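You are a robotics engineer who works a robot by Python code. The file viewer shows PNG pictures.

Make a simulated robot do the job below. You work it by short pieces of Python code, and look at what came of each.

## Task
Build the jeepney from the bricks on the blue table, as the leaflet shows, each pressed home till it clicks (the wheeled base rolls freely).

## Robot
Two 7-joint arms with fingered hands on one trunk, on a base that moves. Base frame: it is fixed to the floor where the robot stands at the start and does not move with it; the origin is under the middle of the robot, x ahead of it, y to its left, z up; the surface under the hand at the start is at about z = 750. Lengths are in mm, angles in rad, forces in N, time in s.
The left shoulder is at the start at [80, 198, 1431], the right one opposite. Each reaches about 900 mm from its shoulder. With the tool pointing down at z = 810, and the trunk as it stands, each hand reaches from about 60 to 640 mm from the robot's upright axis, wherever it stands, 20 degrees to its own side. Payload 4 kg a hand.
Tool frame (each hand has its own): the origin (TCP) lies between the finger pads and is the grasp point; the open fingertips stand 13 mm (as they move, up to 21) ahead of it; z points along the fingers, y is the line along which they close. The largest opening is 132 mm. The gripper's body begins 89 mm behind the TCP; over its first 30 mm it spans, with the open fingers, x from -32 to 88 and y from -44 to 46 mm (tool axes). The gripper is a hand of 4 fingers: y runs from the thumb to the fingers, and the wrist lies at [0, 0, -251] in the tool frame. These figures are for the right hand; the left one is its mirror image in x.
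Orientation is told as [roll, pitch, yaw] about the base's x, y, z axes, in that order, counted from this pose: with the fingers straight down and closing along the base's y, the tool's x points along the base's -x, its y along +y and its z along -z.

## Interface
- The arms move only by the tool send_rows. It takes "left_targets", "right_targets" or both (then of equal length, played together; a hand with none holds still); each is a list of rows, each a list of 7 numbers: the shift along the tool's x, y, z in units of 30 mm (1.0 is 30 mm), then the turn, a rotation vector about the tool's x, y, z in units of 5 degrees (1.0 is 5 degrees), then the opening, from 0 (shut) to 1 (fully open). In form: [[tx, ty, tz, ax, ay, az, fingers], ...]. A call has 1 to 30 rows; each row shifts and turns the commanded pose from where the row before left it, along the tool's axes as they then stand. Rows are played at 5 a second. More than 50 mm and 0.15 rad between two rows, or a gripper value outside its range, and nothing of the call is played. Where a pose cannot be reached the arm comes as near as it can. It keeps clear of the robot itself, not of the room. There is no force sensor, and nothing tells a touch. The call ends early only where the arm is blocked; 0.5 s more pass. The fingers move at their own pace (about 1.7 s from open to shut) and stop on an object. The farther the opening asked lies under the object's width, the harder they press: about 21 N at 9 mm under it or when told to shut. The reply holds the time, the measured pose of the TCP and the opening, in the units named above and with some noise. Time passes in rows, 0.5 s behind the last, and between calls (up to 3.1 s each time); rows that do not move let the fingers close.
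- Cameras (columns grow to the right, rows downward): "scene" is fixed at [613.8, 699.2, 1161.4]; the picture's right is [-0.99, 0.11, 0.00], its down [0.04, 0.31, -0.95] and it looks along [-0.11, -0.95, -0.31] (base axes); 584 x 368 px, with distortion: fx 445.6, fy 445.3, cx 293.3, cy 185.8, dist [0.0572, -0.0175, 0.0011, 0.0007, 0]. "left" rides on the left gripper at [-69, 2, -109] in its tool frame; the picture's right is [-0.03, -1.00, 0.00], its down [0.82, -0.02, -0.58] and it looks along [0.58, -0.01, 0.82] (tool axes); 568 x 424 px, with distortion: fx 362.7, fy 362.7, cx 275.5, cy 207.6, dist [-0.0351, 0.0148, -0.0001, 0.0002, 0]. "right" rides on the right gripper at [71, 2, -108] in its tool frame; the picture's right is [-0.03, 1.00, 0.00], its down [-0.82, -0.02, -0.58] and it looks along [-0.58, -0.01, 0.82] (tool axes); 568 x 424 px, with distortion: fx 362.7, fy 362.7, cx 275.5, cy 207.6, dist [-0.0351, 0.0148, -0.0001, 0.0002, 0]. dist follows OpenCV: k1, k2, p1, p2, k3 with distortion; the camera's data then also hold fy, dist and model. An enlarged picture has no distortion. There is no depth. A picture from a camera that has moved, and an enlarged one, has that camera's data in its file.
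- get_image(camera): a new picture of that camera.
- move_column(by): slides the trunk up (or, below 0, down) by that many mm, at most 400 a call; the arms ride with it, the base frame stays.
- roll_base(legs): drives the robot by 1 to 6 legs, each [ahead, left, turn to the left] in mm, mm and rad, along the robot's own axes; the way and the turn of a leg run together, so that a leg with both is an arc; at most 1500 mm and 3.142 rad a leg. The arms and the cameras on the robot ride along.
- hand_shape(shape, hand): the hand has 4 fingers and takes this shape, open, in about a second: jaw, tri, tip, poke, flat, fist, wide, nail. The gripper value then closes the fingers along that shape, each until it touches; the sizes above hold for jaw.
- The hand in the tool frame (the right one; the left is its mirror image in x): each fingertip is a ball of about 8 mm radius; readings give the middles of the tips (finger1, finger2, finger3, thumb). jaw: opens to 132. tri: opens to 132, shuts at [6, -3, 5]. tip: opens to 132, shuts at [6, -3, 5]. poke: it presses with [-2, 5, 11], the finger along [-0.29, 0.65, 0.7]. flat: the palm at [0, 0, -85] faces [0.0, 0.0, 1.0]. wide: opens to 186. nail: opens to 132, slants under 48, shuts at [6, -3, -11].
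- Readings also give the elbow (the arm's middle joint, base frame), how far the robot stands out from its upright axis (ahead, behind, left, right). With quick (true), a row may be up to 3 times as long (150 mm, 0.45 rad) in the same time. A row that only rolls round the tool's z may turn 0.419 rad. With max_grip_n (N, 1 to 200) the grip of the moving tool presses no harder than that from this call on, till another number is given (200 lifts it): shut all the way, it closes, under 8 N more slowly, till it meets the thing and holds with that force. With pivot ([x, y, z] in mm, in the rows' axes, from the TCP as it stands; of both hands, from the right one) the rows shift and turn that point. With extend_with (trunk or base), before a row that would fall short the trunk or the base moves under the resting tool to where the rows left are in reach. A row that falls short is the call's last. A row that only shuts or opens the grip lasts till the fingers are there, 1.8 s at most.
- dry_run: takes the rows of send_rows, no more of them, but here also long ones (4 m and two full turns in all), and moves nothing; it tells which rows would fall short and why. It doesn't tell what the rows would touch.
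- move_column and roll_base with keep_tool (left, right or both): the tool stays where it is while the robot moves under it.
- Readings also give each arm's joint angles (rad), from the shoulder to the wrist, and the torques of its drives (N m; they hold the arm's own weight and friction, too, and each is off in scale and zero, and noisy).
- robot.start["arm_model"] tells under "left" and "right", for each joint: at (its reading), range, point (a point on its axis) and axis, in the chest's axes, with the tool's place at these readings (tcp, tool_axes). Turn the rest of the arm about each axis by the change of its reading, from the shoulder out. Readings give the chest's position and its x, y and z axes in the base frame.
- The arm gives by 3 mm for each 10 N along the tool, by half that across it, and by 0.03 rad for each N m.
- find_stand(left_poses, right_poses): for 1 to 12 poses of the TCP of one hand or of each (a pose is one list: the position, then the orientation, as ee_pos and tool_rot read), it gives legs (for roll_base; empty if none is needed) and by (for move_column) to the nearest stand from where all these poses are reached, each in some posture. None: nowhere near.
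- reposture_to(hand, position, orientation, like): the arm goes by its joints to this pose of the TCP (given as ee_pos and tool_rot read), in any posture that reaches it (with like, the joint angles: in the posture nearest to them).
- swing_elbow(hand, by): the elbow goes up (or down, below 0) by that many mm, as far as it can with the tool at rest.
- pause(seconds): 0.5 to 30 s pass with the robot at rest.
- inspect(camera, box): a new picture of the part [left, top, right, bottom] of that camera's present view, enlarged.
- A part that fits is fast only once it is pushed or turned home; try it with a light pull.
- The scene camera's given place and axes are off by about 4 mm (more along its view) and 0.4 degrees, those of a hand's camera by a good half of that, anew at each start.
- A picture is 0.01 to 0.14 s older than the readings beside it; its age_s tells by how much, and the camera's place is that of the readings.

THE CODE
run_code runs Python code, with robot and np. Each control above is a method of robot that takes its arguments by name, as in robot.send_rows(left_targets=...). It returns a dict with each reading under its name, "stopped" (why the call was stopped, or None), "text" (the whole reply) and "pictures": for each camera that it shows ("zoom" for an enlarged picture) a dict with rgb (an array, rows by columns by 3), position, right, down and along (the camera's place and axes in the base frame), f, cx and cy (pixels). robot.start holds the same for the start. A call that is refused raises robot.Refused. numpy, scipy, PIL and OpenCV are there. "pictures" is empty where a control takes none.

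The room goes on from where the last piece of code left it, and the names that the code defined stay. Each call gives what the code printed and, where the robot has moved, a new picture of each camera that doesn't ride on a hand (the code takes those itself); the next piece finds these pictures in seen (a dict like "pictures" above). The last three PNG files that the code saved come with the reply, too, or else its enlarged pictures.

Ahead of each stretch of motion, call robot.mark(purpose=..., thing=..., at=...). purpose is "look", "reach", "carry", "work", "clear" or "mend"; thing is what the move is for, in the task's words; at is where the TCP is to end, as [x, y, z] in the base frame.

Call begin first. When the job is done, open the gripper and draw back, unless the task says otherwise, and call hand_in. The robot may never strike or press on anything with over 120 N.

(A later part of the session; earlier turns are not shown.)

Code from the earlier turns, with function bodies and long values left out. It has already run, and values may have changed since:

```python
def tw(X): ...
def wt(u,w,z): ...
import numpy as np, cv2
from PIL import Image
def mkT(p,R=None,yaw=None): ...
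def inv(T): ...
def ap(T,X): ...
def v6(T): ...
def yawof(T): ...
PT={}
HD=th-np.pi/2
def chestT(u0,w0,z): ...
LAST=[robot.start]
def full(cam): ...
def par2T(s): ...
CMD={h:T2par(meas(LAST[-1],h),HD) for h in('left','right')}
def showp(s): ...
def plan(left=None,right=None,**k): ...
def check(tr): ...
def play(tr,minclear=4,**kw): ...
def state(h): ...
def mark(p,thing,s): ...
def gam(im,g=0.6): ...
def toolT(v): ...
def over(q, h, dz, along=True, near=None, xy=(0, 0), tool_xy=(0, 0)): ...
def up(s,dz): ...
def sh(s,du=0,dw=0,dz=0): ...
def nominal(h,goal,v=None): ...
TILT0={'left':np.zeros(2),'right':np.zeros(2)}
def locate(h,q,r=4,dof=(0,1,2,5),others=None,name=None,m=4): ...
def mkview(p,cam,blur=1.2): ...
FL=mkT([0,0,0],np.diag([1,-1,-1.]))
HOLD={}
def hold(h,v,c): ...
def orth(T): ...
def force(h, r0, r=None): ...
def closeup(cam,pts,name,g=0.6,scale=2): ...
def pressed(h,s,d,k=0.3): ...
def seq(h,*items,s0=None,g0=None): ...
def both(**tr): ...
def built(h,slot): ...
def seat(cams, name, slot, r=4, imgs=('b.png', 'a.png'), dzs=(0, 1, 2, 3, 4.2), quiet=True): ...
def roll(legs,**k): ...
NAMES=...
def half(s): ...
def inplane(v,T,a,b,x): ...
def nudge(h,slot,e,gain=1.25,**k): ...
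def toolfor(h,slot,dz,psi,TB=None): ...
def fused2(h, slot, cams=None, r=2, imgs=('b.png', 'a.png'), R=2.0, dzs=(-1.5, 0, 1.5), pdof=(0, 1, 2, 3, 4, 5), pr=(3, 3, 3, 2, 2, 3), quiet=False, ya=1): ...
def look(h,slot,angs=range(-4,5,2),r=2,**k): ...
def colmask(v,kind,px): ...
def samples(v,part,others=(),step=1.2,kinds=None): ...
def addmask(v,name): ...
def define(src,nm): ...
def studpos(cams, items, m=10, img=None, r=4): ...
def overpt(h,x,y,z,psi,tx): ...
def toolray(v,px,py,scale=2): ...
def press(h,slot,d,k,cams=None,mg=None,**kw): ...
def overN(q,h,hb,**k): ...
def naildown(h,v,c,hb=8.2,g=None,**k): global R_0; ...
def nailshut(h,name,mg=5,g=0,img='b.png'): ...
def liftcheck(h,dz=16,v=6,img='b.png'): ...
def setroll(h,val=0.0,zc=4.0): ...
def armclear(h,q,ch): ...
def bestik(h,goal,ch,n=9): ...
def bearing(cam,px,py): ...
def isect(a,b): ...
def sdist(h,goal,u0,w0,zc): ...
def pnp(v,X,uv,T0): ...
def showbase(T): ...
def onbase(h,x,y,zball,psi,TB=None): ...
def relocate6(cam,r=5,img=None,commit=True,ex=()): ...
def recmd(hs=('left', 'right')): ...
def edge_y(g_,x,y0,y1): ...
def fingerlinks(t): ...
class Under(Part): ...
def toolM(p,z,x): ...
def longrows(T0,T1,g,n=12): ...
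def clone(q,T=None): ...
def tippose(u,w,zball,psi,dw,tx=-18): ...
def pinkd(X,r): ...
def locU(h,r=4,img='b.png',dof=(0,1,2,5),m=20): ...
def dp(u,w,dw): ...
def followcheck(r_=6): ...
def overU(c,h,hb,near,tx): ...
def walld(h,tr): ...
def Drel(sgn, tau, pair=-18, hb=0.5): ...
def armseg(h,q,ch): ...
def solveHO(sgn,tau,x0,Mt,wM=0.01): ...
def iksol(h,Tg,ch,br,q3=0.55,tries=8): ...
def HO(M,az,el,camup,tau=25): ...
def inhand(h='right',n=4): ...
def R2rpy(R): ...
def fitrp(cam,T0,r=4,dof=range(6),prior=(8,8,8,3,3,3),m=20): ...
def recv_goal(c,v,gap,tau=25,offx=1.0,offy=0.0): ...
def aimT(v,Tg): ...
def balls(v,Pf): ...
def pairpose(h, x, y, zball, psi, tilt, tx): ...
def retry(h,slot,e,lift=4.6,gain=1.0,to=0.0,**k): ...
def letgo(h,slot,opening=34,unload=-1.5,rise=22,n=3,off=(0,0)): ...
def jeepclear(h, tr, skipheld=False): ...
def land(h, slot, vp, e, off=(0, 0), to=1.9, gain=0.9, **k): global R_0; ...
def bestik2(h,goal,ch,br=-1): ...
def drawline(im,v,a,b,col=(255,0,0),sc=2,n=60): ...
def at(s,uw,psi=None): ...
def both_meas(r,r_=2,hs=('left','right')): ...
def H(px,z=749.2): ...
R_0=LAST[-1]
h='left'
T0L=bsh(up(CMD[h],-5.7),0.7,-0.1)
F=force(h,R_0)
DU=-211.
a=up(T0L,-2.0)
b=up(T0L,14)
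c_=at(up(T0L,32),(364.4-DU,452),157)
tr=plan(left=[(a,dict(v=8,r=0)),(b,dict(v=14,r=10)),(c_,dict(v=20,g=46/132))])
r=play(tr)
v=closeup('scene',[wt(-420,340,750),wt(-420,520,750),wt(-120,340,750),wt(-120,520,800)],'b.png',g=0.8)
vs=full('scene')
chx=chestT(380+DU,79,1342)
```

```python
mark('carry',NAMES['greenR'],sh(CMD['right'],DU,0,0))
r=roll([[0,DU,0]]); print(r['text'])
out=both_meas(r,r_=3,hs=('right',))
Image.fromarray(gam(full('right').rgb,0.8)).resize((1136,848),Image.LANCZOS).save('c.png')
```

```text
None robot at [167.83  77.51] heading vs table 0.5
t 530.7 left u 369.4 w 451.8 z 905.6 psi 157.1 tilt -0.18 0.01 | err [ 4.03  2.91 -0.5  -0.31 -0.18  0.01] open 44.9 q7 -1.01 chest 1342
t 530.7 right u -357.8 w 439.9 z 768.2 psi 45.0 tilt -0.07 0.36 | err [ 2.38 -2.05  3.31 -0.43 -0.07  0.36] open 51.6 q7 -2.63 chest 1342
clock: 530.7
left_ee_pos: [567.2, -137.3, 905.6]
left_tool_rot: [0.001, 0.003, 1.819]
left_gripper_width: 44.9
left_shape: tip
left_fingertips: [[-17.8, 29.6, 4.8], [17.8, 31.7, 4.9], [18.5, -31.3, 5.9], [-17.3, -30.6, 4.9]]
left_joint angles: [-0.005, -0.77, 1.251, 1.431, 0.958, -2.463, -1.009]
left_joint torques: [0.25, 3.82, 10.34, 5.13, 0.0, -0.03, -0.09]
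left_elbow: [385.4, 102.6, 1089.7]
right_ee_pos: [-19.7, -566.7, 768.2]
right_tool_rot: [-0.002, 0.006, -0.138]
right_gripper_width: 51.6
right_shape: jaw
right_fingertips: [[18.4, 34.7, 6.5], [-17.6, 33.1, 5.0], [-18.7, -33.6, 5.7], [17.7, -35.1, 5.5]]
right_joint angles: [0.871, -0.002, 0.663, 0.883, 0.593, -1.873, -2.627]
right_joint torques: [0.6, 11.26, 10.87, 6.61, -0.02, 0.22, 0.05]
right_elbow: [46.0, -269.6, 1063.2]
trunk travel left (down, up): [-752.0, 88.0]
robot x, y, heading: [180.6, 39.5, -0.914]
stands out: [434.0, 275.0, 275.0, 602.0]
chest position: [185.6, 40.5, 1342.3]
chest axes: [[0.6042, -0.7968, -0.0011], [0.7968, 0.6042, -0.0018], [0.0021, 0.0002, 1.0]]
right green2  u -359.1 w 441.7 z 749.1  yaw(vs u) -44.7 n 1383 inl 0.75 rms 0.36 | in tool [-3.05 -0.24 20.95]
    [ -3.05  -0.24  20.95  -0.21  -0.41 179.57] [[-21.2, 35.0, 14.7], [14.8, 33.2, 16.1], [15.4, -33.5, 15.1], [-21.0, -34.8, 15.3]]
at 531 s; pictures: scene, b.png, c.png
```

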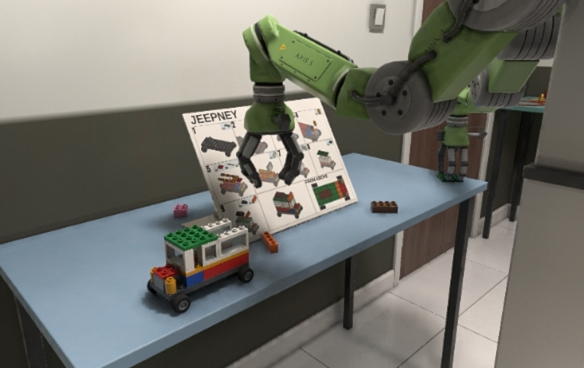

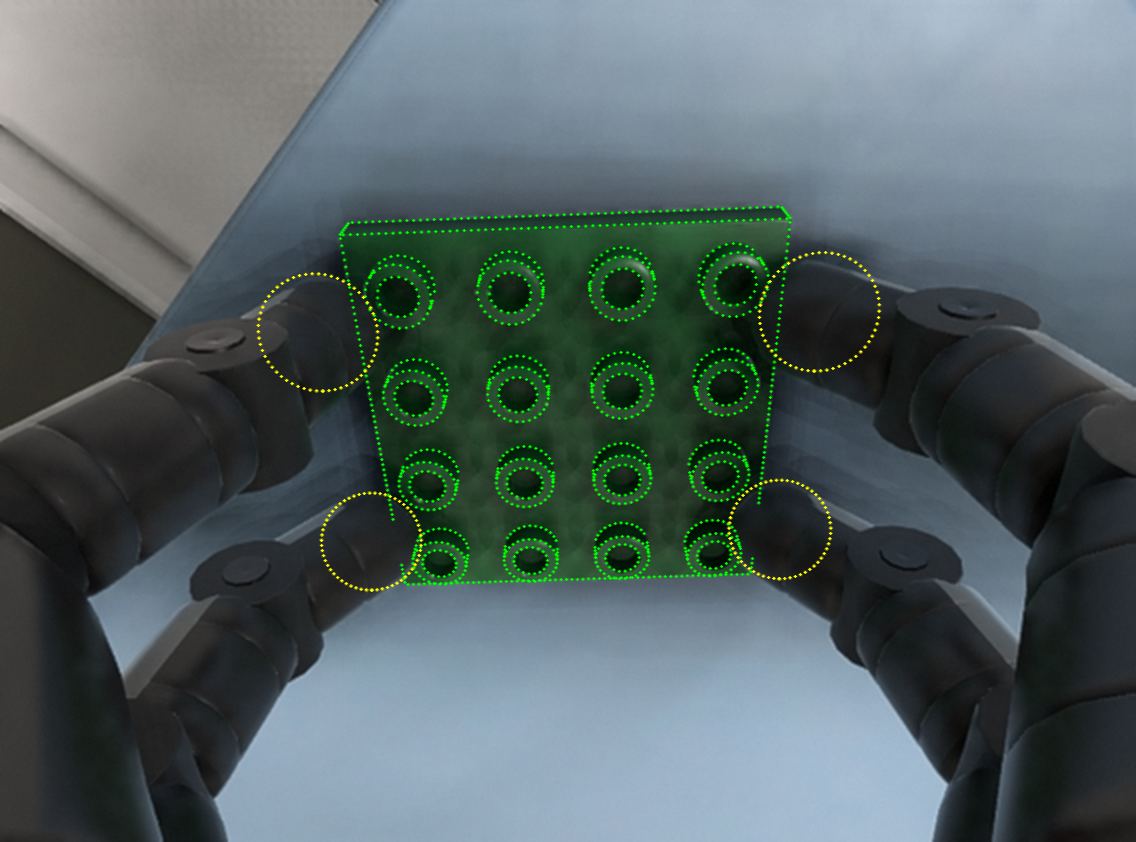

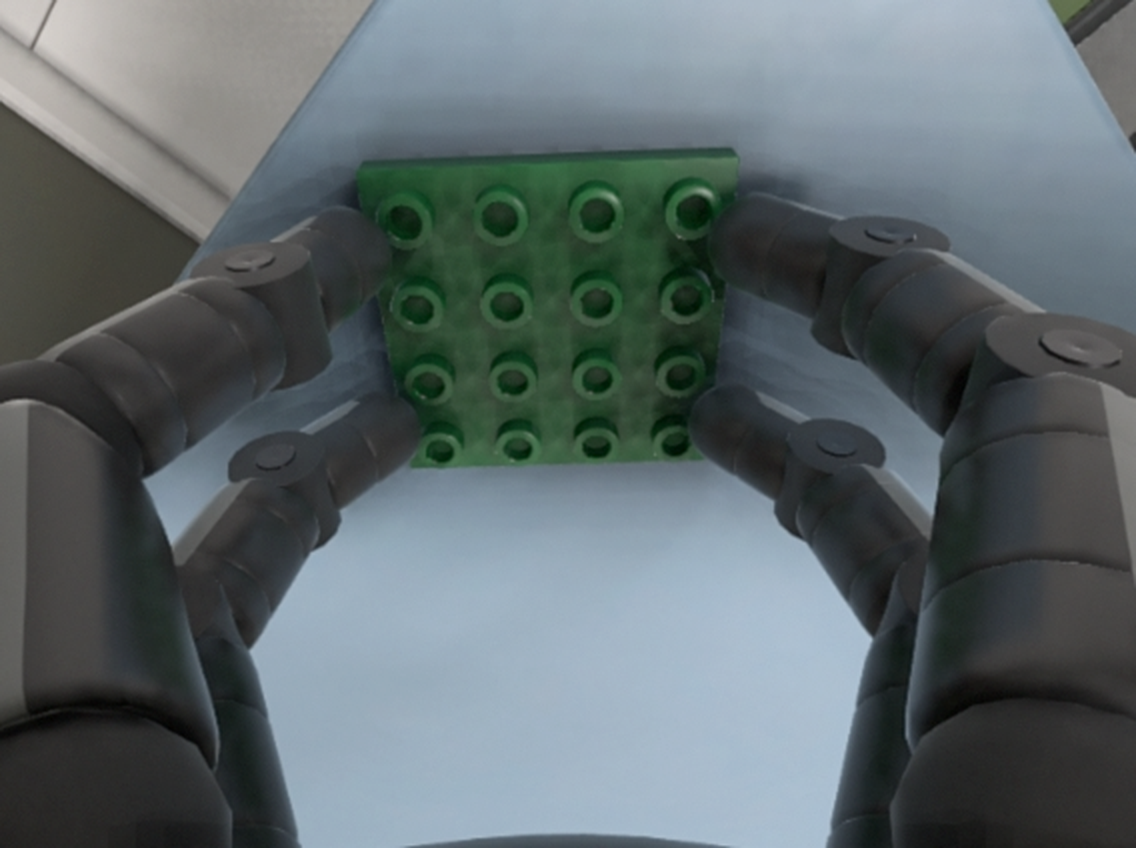

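```python
recmd(); CMD['right']=sh(CMD['right'],1.9,-0.6); CMD['right'][3]+=np.radians(0.2); CMD['left']=sh(CMD['left'],1,-1); CMD['left'][3]-=np.radians(0.2)
vr,cr=out['right']; fv=full('right')
vA=mkview(robot.inspect(camera='right',box=[70,0,230,120])['pictures']['zoom'],'right'); Image.fromarray(gam(vA.rgb,0.9)).resize((vA.w*2,vA.h*2),Image.LANCZOS).save('a.png')
vB=mkview(robot.inspect(camera='right',box=[460,0,568,81])['pictures']['zoom'],'right'); Image.fromarray(gam(vB.rgb,0.9)).resize((vB.w*2,vB.h*2),Image.LANCZOS).save('b.png')
vo,co=locate('left',PT['orange'],r=8,name='c.png',m=20)
vs_,cs_=locate('scene',PT['orange'],r=6)
```

```text
t 530.7 left u 369.4 w 451.8 z 905.6 psi 157.1 tilt -0.18 0.01 | err [-0.   -1.5  -0.5   0.   -0.18  0.01] open 44.9 q7 -1.01 chest 1342
t 530.7 right u -357.8 w 439.9 z 768.2 psi 45.0 tilt -0.07 0.36 | err [ 0.    0.    3.31  0.   -0.07  0.36] open 51.6 q7 -2.63 chest 1342
left orange  u 364.8 w 462.4 z 749.2  yaw(vs u) -113.0 n 481 inl 0.91 rms 0.26 | in tool [ 10.31   0.39 155.54]
scene orange  u 362.4 w 465.2 z 746.7  yaw(vs u) -113.1 n 544 inl 0.85 rms 0.34 | in tool
at 531 s; pictures: a.png, b.png, c.png
```

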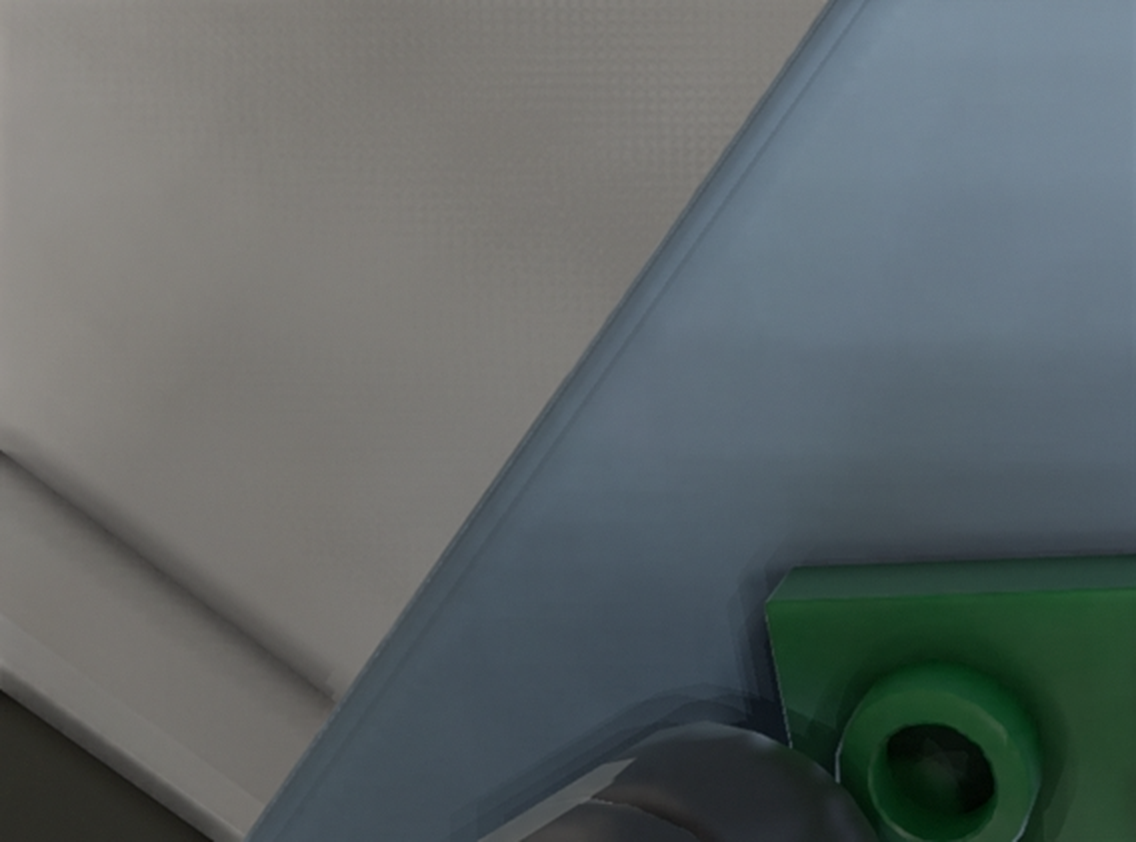

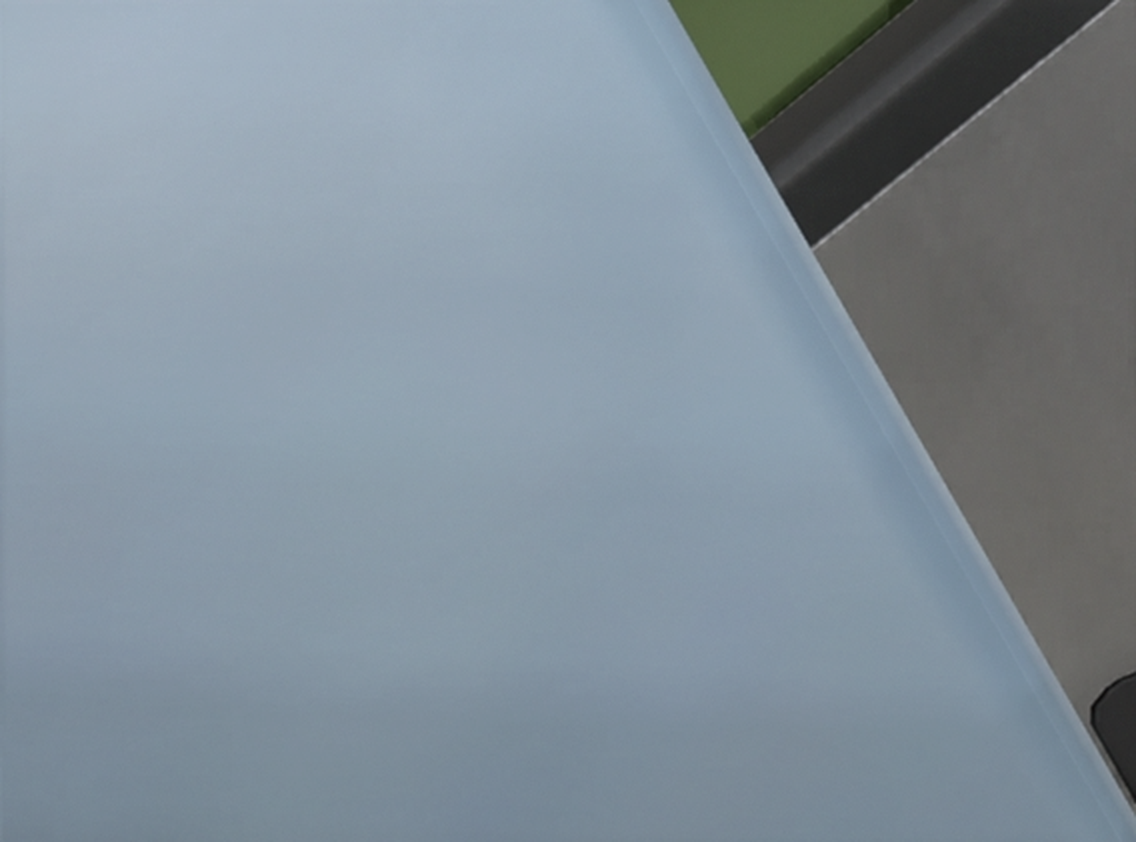

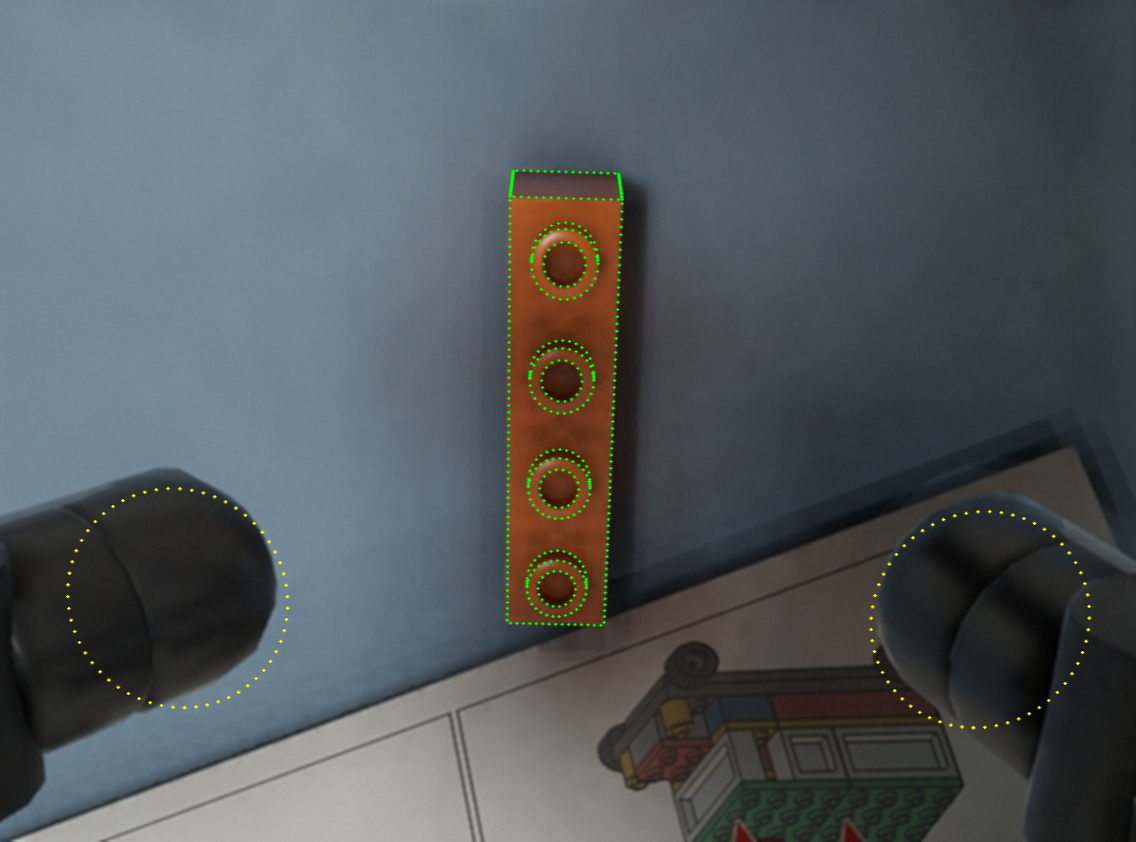

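```python
for vv,pxs in ((vA,((828,2),(245,838))),(vB,((669,2),(1134,808)))):
    for px in pxs: print(px,tw(vv.hit(px[0]/2,px[1]/2,748.)).round(1))
fl=full('left'); Image.fromarray(gam(fl.rgb,0.7)).resize((1136,848),Image.LANCZOS).save('a.png')
vs=mkview(robot.inspect(camera='scene',box=[262,168,360,230])['pictures']['zoom'],'scene'); Image.fromarray(gam(vs.rgb,1)).resize((vs.w*2,vs.h*2),Image.LANCZOS).save('b.png')
vs=mkview(robot.inspect(camera='left',box=[190,150,420,322])['pictures']['zoom'],'left'); Image.fromarray(gam(vs.rgb,0.6)[::-1,::-1]).resize((vs.w*2,vs.h*2),Image.LANCZOS).save('c.png')
```

```text
(828, 2) [-417.1  420.7  748. ]
(245, 838) [-417.1  474.9  748. ]
(669, 2) [-340.6  348.2  748. ]
(1134, 808) [-305.5  348.1  748. ]
at 531 s; pictures: a.png, b.png, c.png
```

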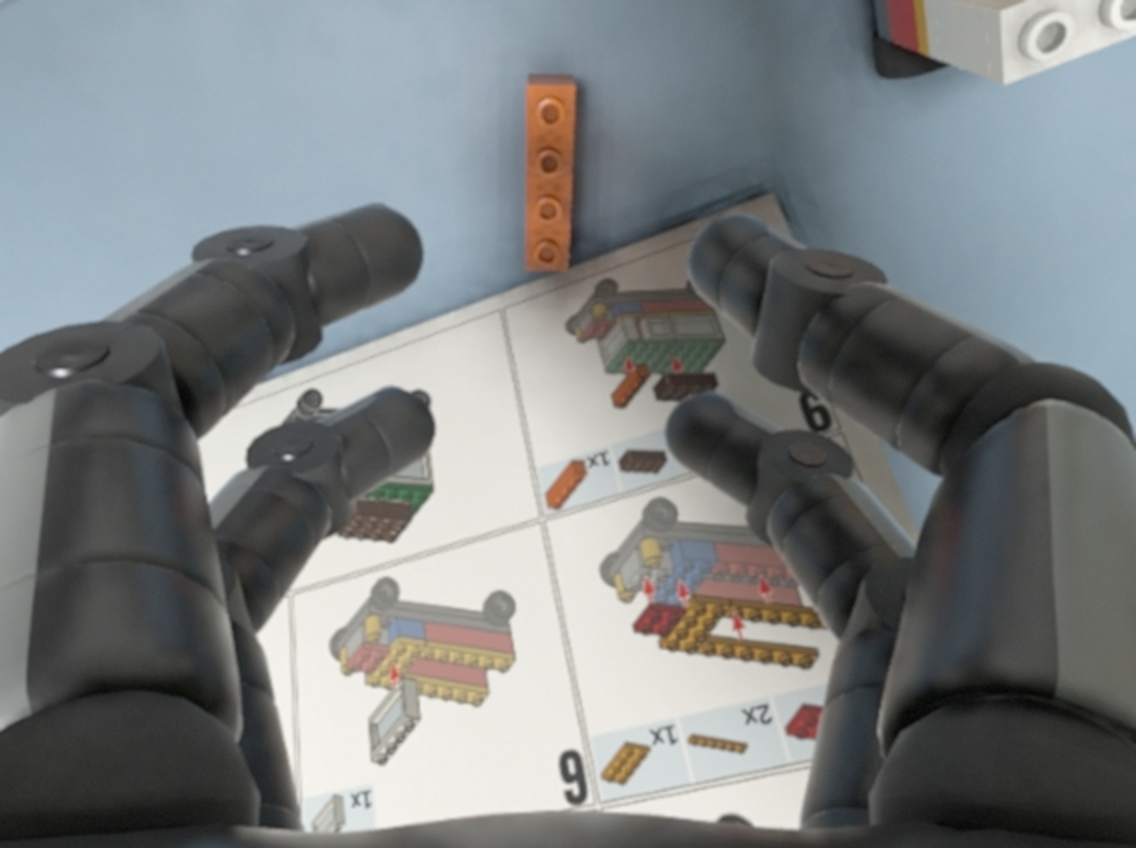

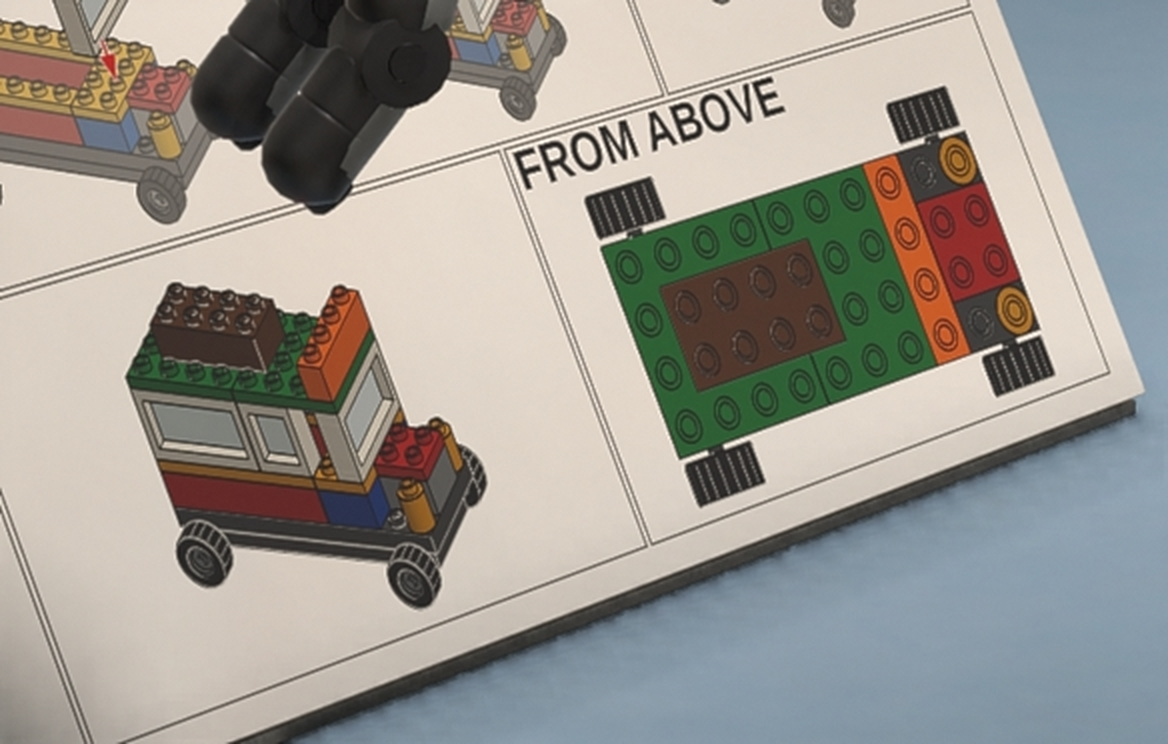

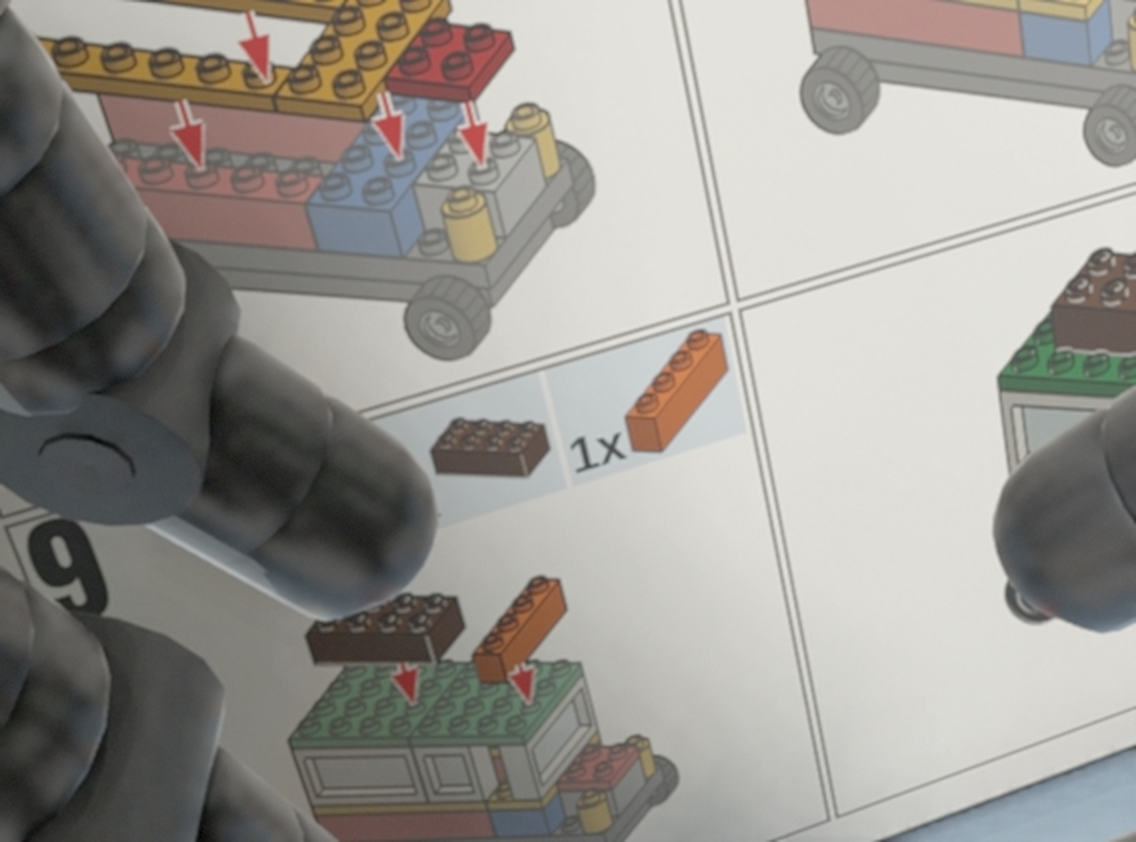

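```python
APR=np.array([-417.1,348.1]); bR=np.array([1,1])/np.sqrt(2)
pc=tw(cr.T[:3,3])[:2]; d=APR+15*bR-pc; print(d)
gR=sh(CMD['right'],*d); mR=sh(CMD['right'],d[0]+24*bR[0],d[1]+24*bR[1])
PT['orange'].T=co.T.copy()
gL=nominal('left',over(co,'left',17.6),vo); print(showp(gL))
tr=plan(right=[(mR,dict(v=16,r=15)),(gR,dict(v=9))],left=[(up(gL,40),dict(v=26,g=38/132)),(gL,dict(v=12))]); check(tr)
mark('carry',NAMES['greenR'],gR)
r=play(tr)
out=both_meas(r,hs=('right',))
vo,co=locate('left',PT['orange'],r=4,name='c.png',m=20); print(v6(inv(toolT(vo))@co.T@FL))
Image.fromarray(gam(full('right').rgb,0.7)).resize((1136,848),Image.LANCZOS).save('a.png')
```

```text
[-47.4  -82.99]
u 365.6 w 461.8 z 773.2 psi 156.6 tilt 0.00 0.00
left 10 rows; clearance leaflet/other hand (np.float64(10.5), np.float64(612.3))
right 10 rows; clearance leaflet/other hand (np.float64(321.8), np.float64(612.3))
every row is in reach
left fingertips at the last pose, as now bent (base frame): [[534.0, -140.0, 768.0], [542.0, -175.0, 768.0], [602.0, -160.0, 767.0], [592.0, -126.0, 768.0]]
right fingertips at the last pose, as now bent (base frame): [[-122.0, -494.0, 762.0], [-87.0, -500.0, 763.0], [-96.0, -566.0, 762.0], [-132.0, -562.0, 762.0]]
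t 532.9 left u 360.0 w 462.7 z 774.5 psi 157.1 tilt -0.04 -0.07 | err [-5.64  0.84  1.32  0.45 -0.04 -0.07] open 37.8 q7 -1.30 chest 1343
t 532.9 right u -406.2 w 356.3 z 770.0 psi 44.9 tilt -0.04 0.12 | err [-2.9  -0.09  5.11 -0.31 -0.04  0.12] open 51.9 q7 -2.84 chest 1343
right green2  u -407.2 w 359.0 z 749.5  yaw(vs u) -44.9 n 1381 inl 0.78 rms 0.31 | in tool [-3.67  0.57 20.62]
    [ -3.67   0.57  20.62  -1.22  -0.86 179.75] [[-21.7, 34.1, 14.7], [14.2, 33.3, 15.8], [15.1, -34.4, 14.4], [-22.5, -34.8, 15.3]]
left orange  u 365.2 w 463.1 z 750.5  yaw(vs u) -113.1 n 478 inl 0.78 rms 0.44 | in tool [-1.77 -2.01 22.4 ]
[-1.77 -2.01 22.4   0.01 -0.07  0.35]
at 533 s; pictures: scene, b.png, c.png, a.png
```

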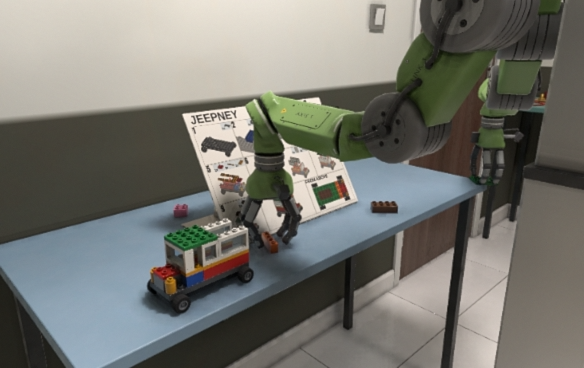

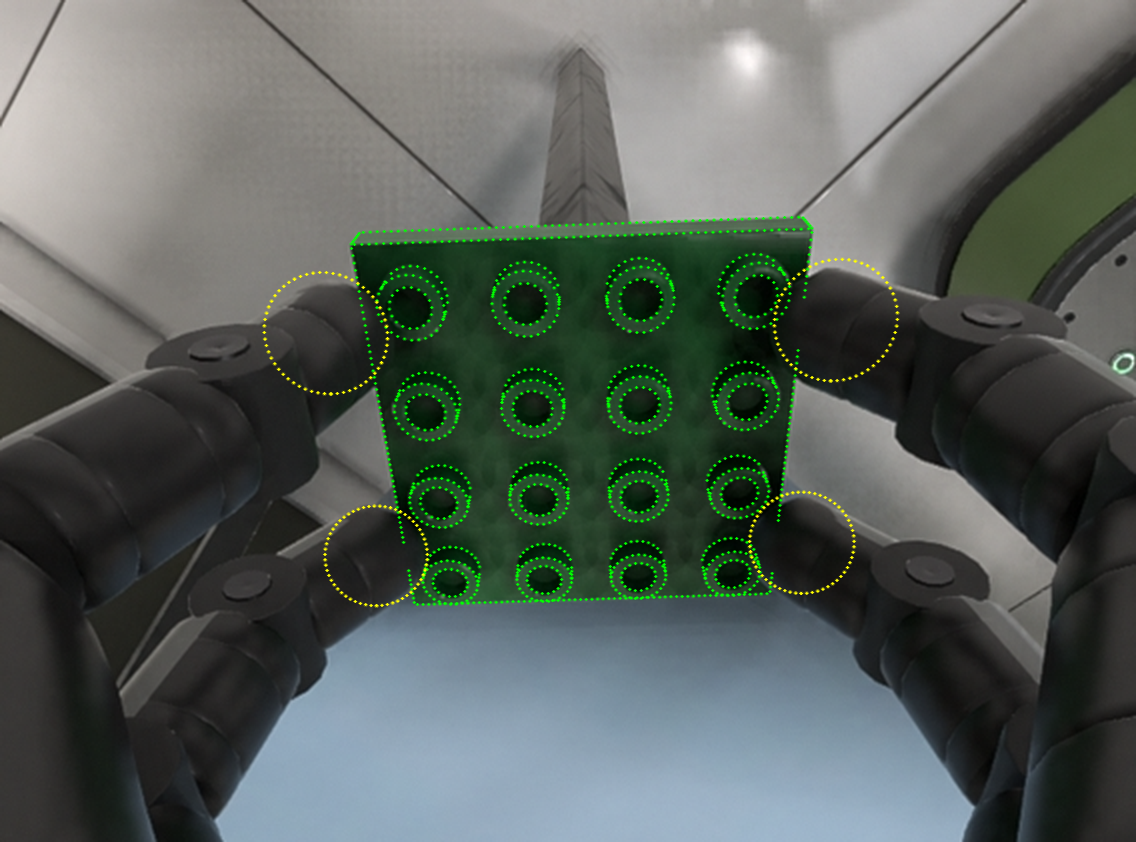

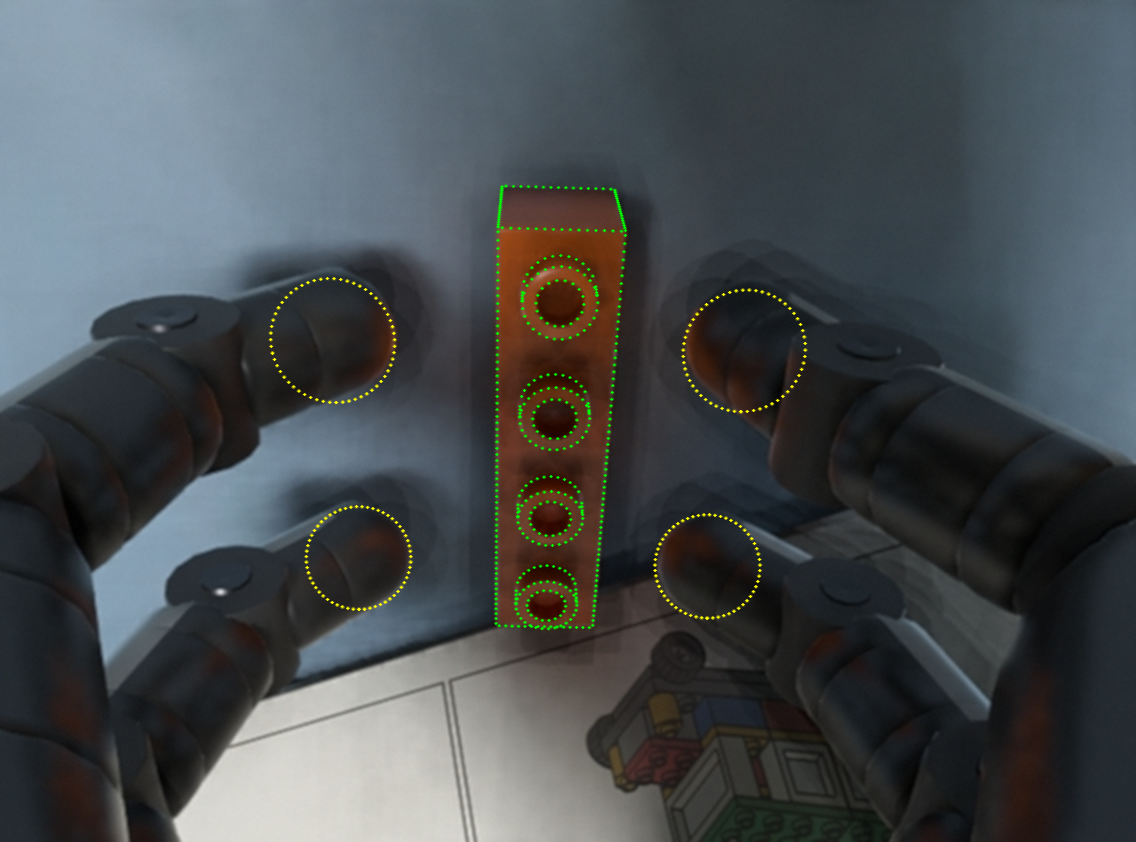

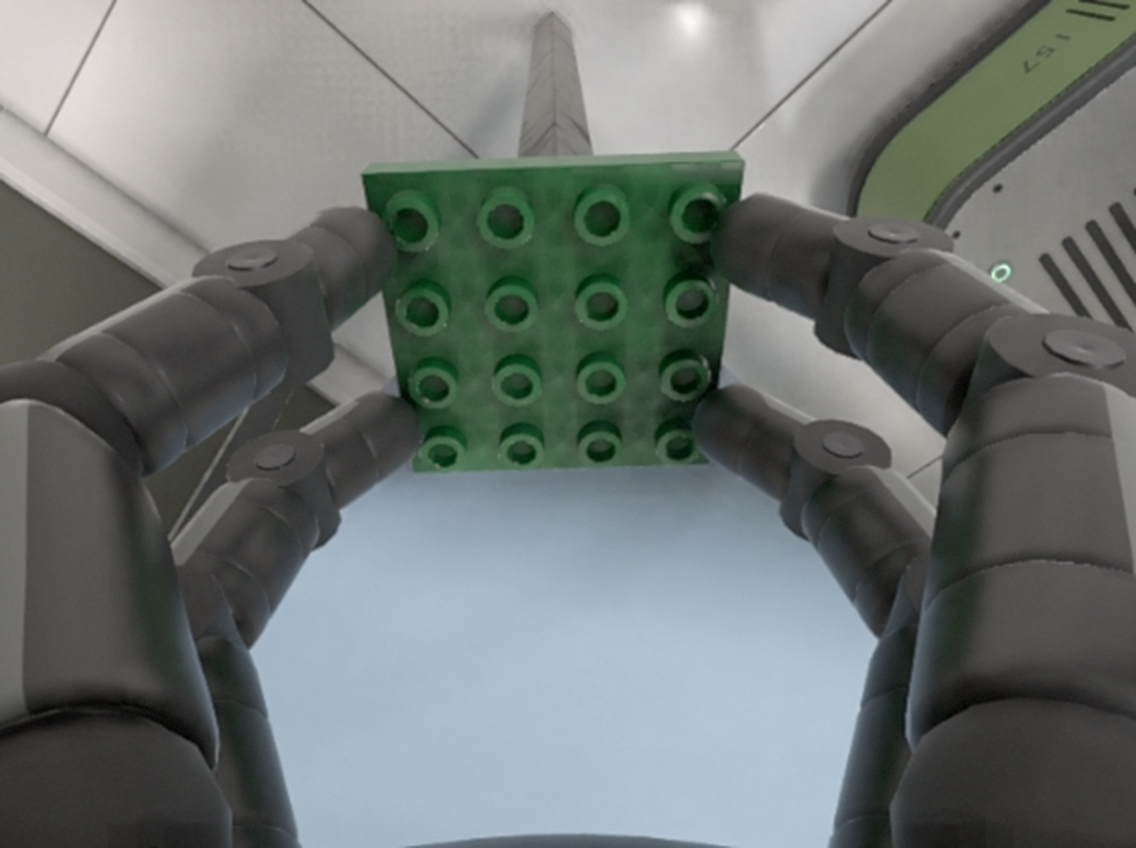

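```python
HOLD.pop('right'); vr,cr=out['right']; PT['green2'].T=mkT(np.r_[cr.T[:2,3],749.1],yaw=yawof(cr.T))
eo=v6(inv(toolT(vo))@co.T@FL); gL=CMD['left'].copy(); gL[:3]+=par2T(gL)[:3,:3]@np.array([eo[0],eo[1],0.]); gL[3]-=np.radians(eo[5])
a=sh(CMD['right'],-2.0,0,6.6); b=sh(up(a,-5.6),*(-0.8*bR))
mark('reach',NAMES['greenR'],up(b,-6))
tr=both(right=seq('right',('move',[(a,dict(v=3.5))]),('grip',77,2),('move',[(b,dict(v=3))])),left=seq('left',('move',[(gL,dict(v=2.5))]),('wait',1),('grip',3,4)))
r=play(tr,max_grip_n=200)
v,c=locate('right',PT['green2'],r=2,name='b.png',m=22,dof=range(6)); print(v6(inv(toolT(v))@c.T@FL),ap(inv(c.T)@toolT(v),np.array(r['right_fingertips'])).round(1).tolist())
vo,co=locate('left',PT['orange'],r=2,name='c.png',m=20,dof=range(6)); print(v6(inv(toolT(vo))@co.T@FL),r['left_fingertips'])
```

```text
t 536.6 right u -409.0 w 355.9 z 768.6 psi 44.9 tilt -0.03 0.18 | err [-3.18  0.08  2.71 -0.31 -0.03  0.18] open 75.8 q7 -2.85 chest 1343
t 536.6 left u 363.7 w 461.1 z 772.8 psi 156.5 tilt 0.00 0.00 | err [-4.48  0.08 -0.38  0.17  0.    0.  ] open 12.5 q7 -1.32 chest 1343
right green2  u -409.2 w 357.8 z 749.0  yaw(vs u) -45.2 n 1402 inl 0.84 rms 0.29 | in tool [-4.23  0.58 20.48]
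[ -4.23   0.58  20.48  -0.45   0.1  179.98] [[-22.5, 44.9, 15.2], [13.8, 44.6, 15.2], [13.6, -47.0, 16.0], [-22.9, -46.4, 15.7]]
left orange  u 365.0 w 462.9 z 749.3  yaw(vs u) -111.5 n 476 inl 0.67 rms 0.46 | in tool [ 0.47  0.64 21.38]
[ 0.47  0.64 21.38  0.82  0.13 -1.62] [[-17.7, 14.3, 3.7], [17.8, 13.3, 5.2], [18.0, -12.0, 3.4], [-18.4, -11.3, 3.9]]
at 537 s; pictures: scene, b.png, c.png
```

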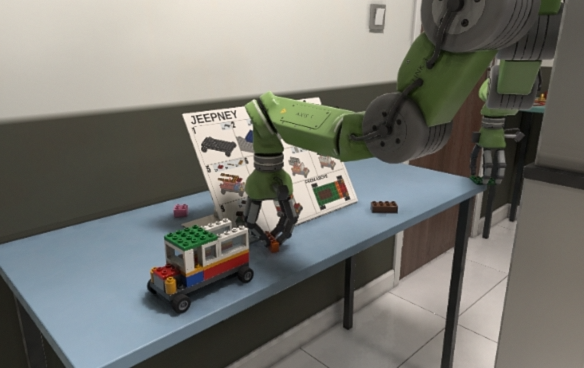

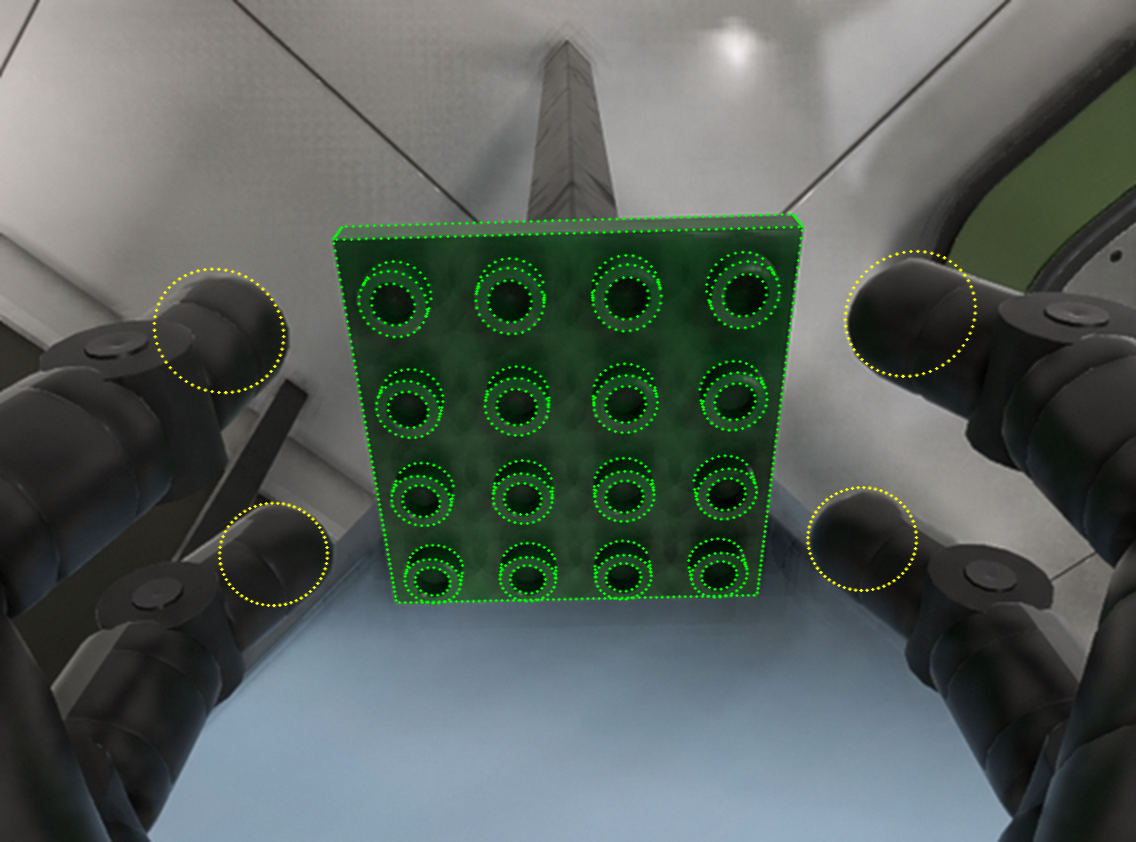

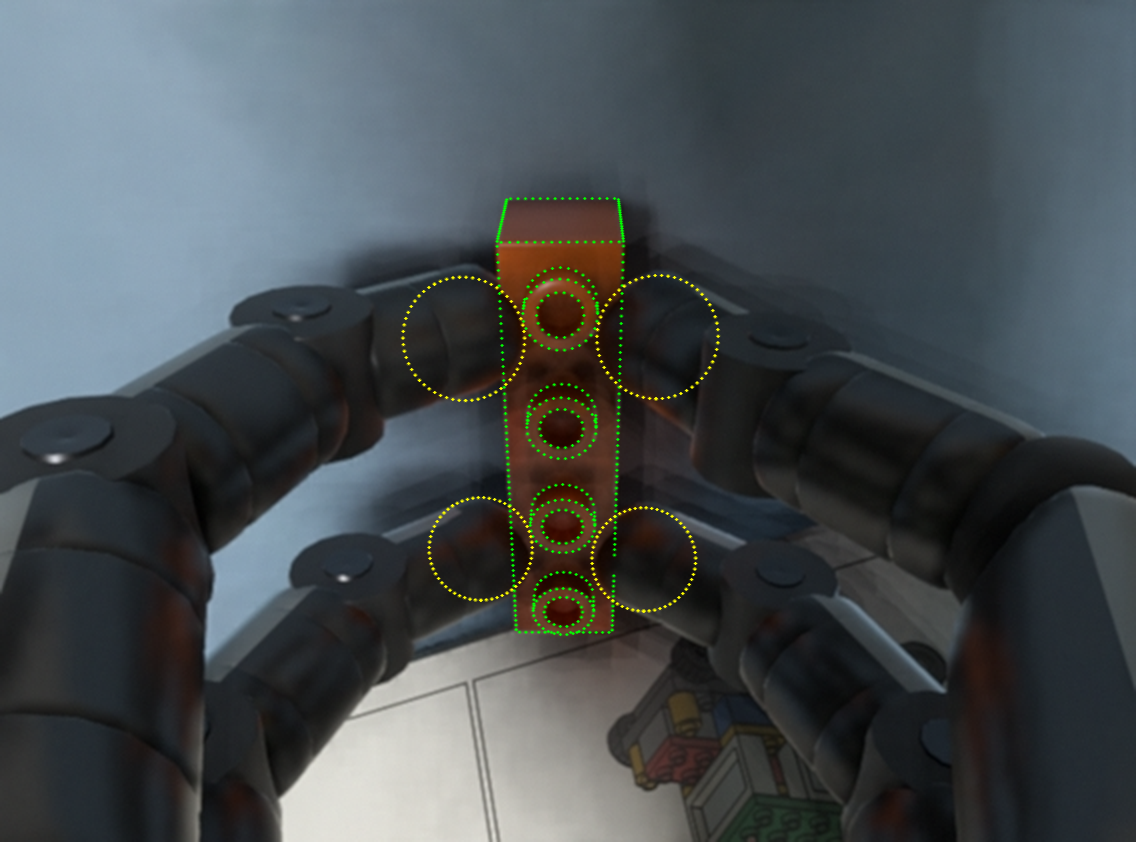

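```python
hold('left',vo,co)
e=v6(inv(toolT(v))@c.T@FL); g=CMD['right'].copy(); g[:3]+=par2T(g)[:3,:3]@np.array([e[0]+4.0,e[1],e[2]-9.4]); print(showp(g))
mark('reach',NAMES['greenR'],g)
r=play(both(right=seq('right',('move',[(g,dict(v=4))]),('wait',1),('grip',52,3))),max_grip_n=200)
v,c=locate('right',PT['green2'],r=2,name='b.png',m=22,dof=range(6)); print(v6(inv(toolT(v))@c.T@FL),ap(inv(c.T)@toolT(v),np.array(r['right_fingertips'])).round(1).tolist())
```

```text
u -405.3 w 355.5 z 754.8 psi 45.2 tilt 0.00 0.00
t 539.4 right u -409.5 w 357.1 z 757.6 psi 44.9 tilt -0.04 0.12 | err [-4.29  1.54  2.8  -0.26 -0.04  0.12] open 57.5 q7 -2.87 chest 1343
right green2  u -408.7 w 357.3 z 749.7  yaw(vs u) -45.0 n 1378 inl 0.81 rms 0.32 | in tool [-4.23  0.61  9.3 ]
[ -4.23   0.61   9.3   -1.11  -0.35 179.89] [[-21.5, 36.5, 4.0], [13.7, 36.9, 4.8], [13.3, -36.5, 3.7], [-23.3, -37.3, 4.3]]
at 539 s; pictures: scene, b.png
```

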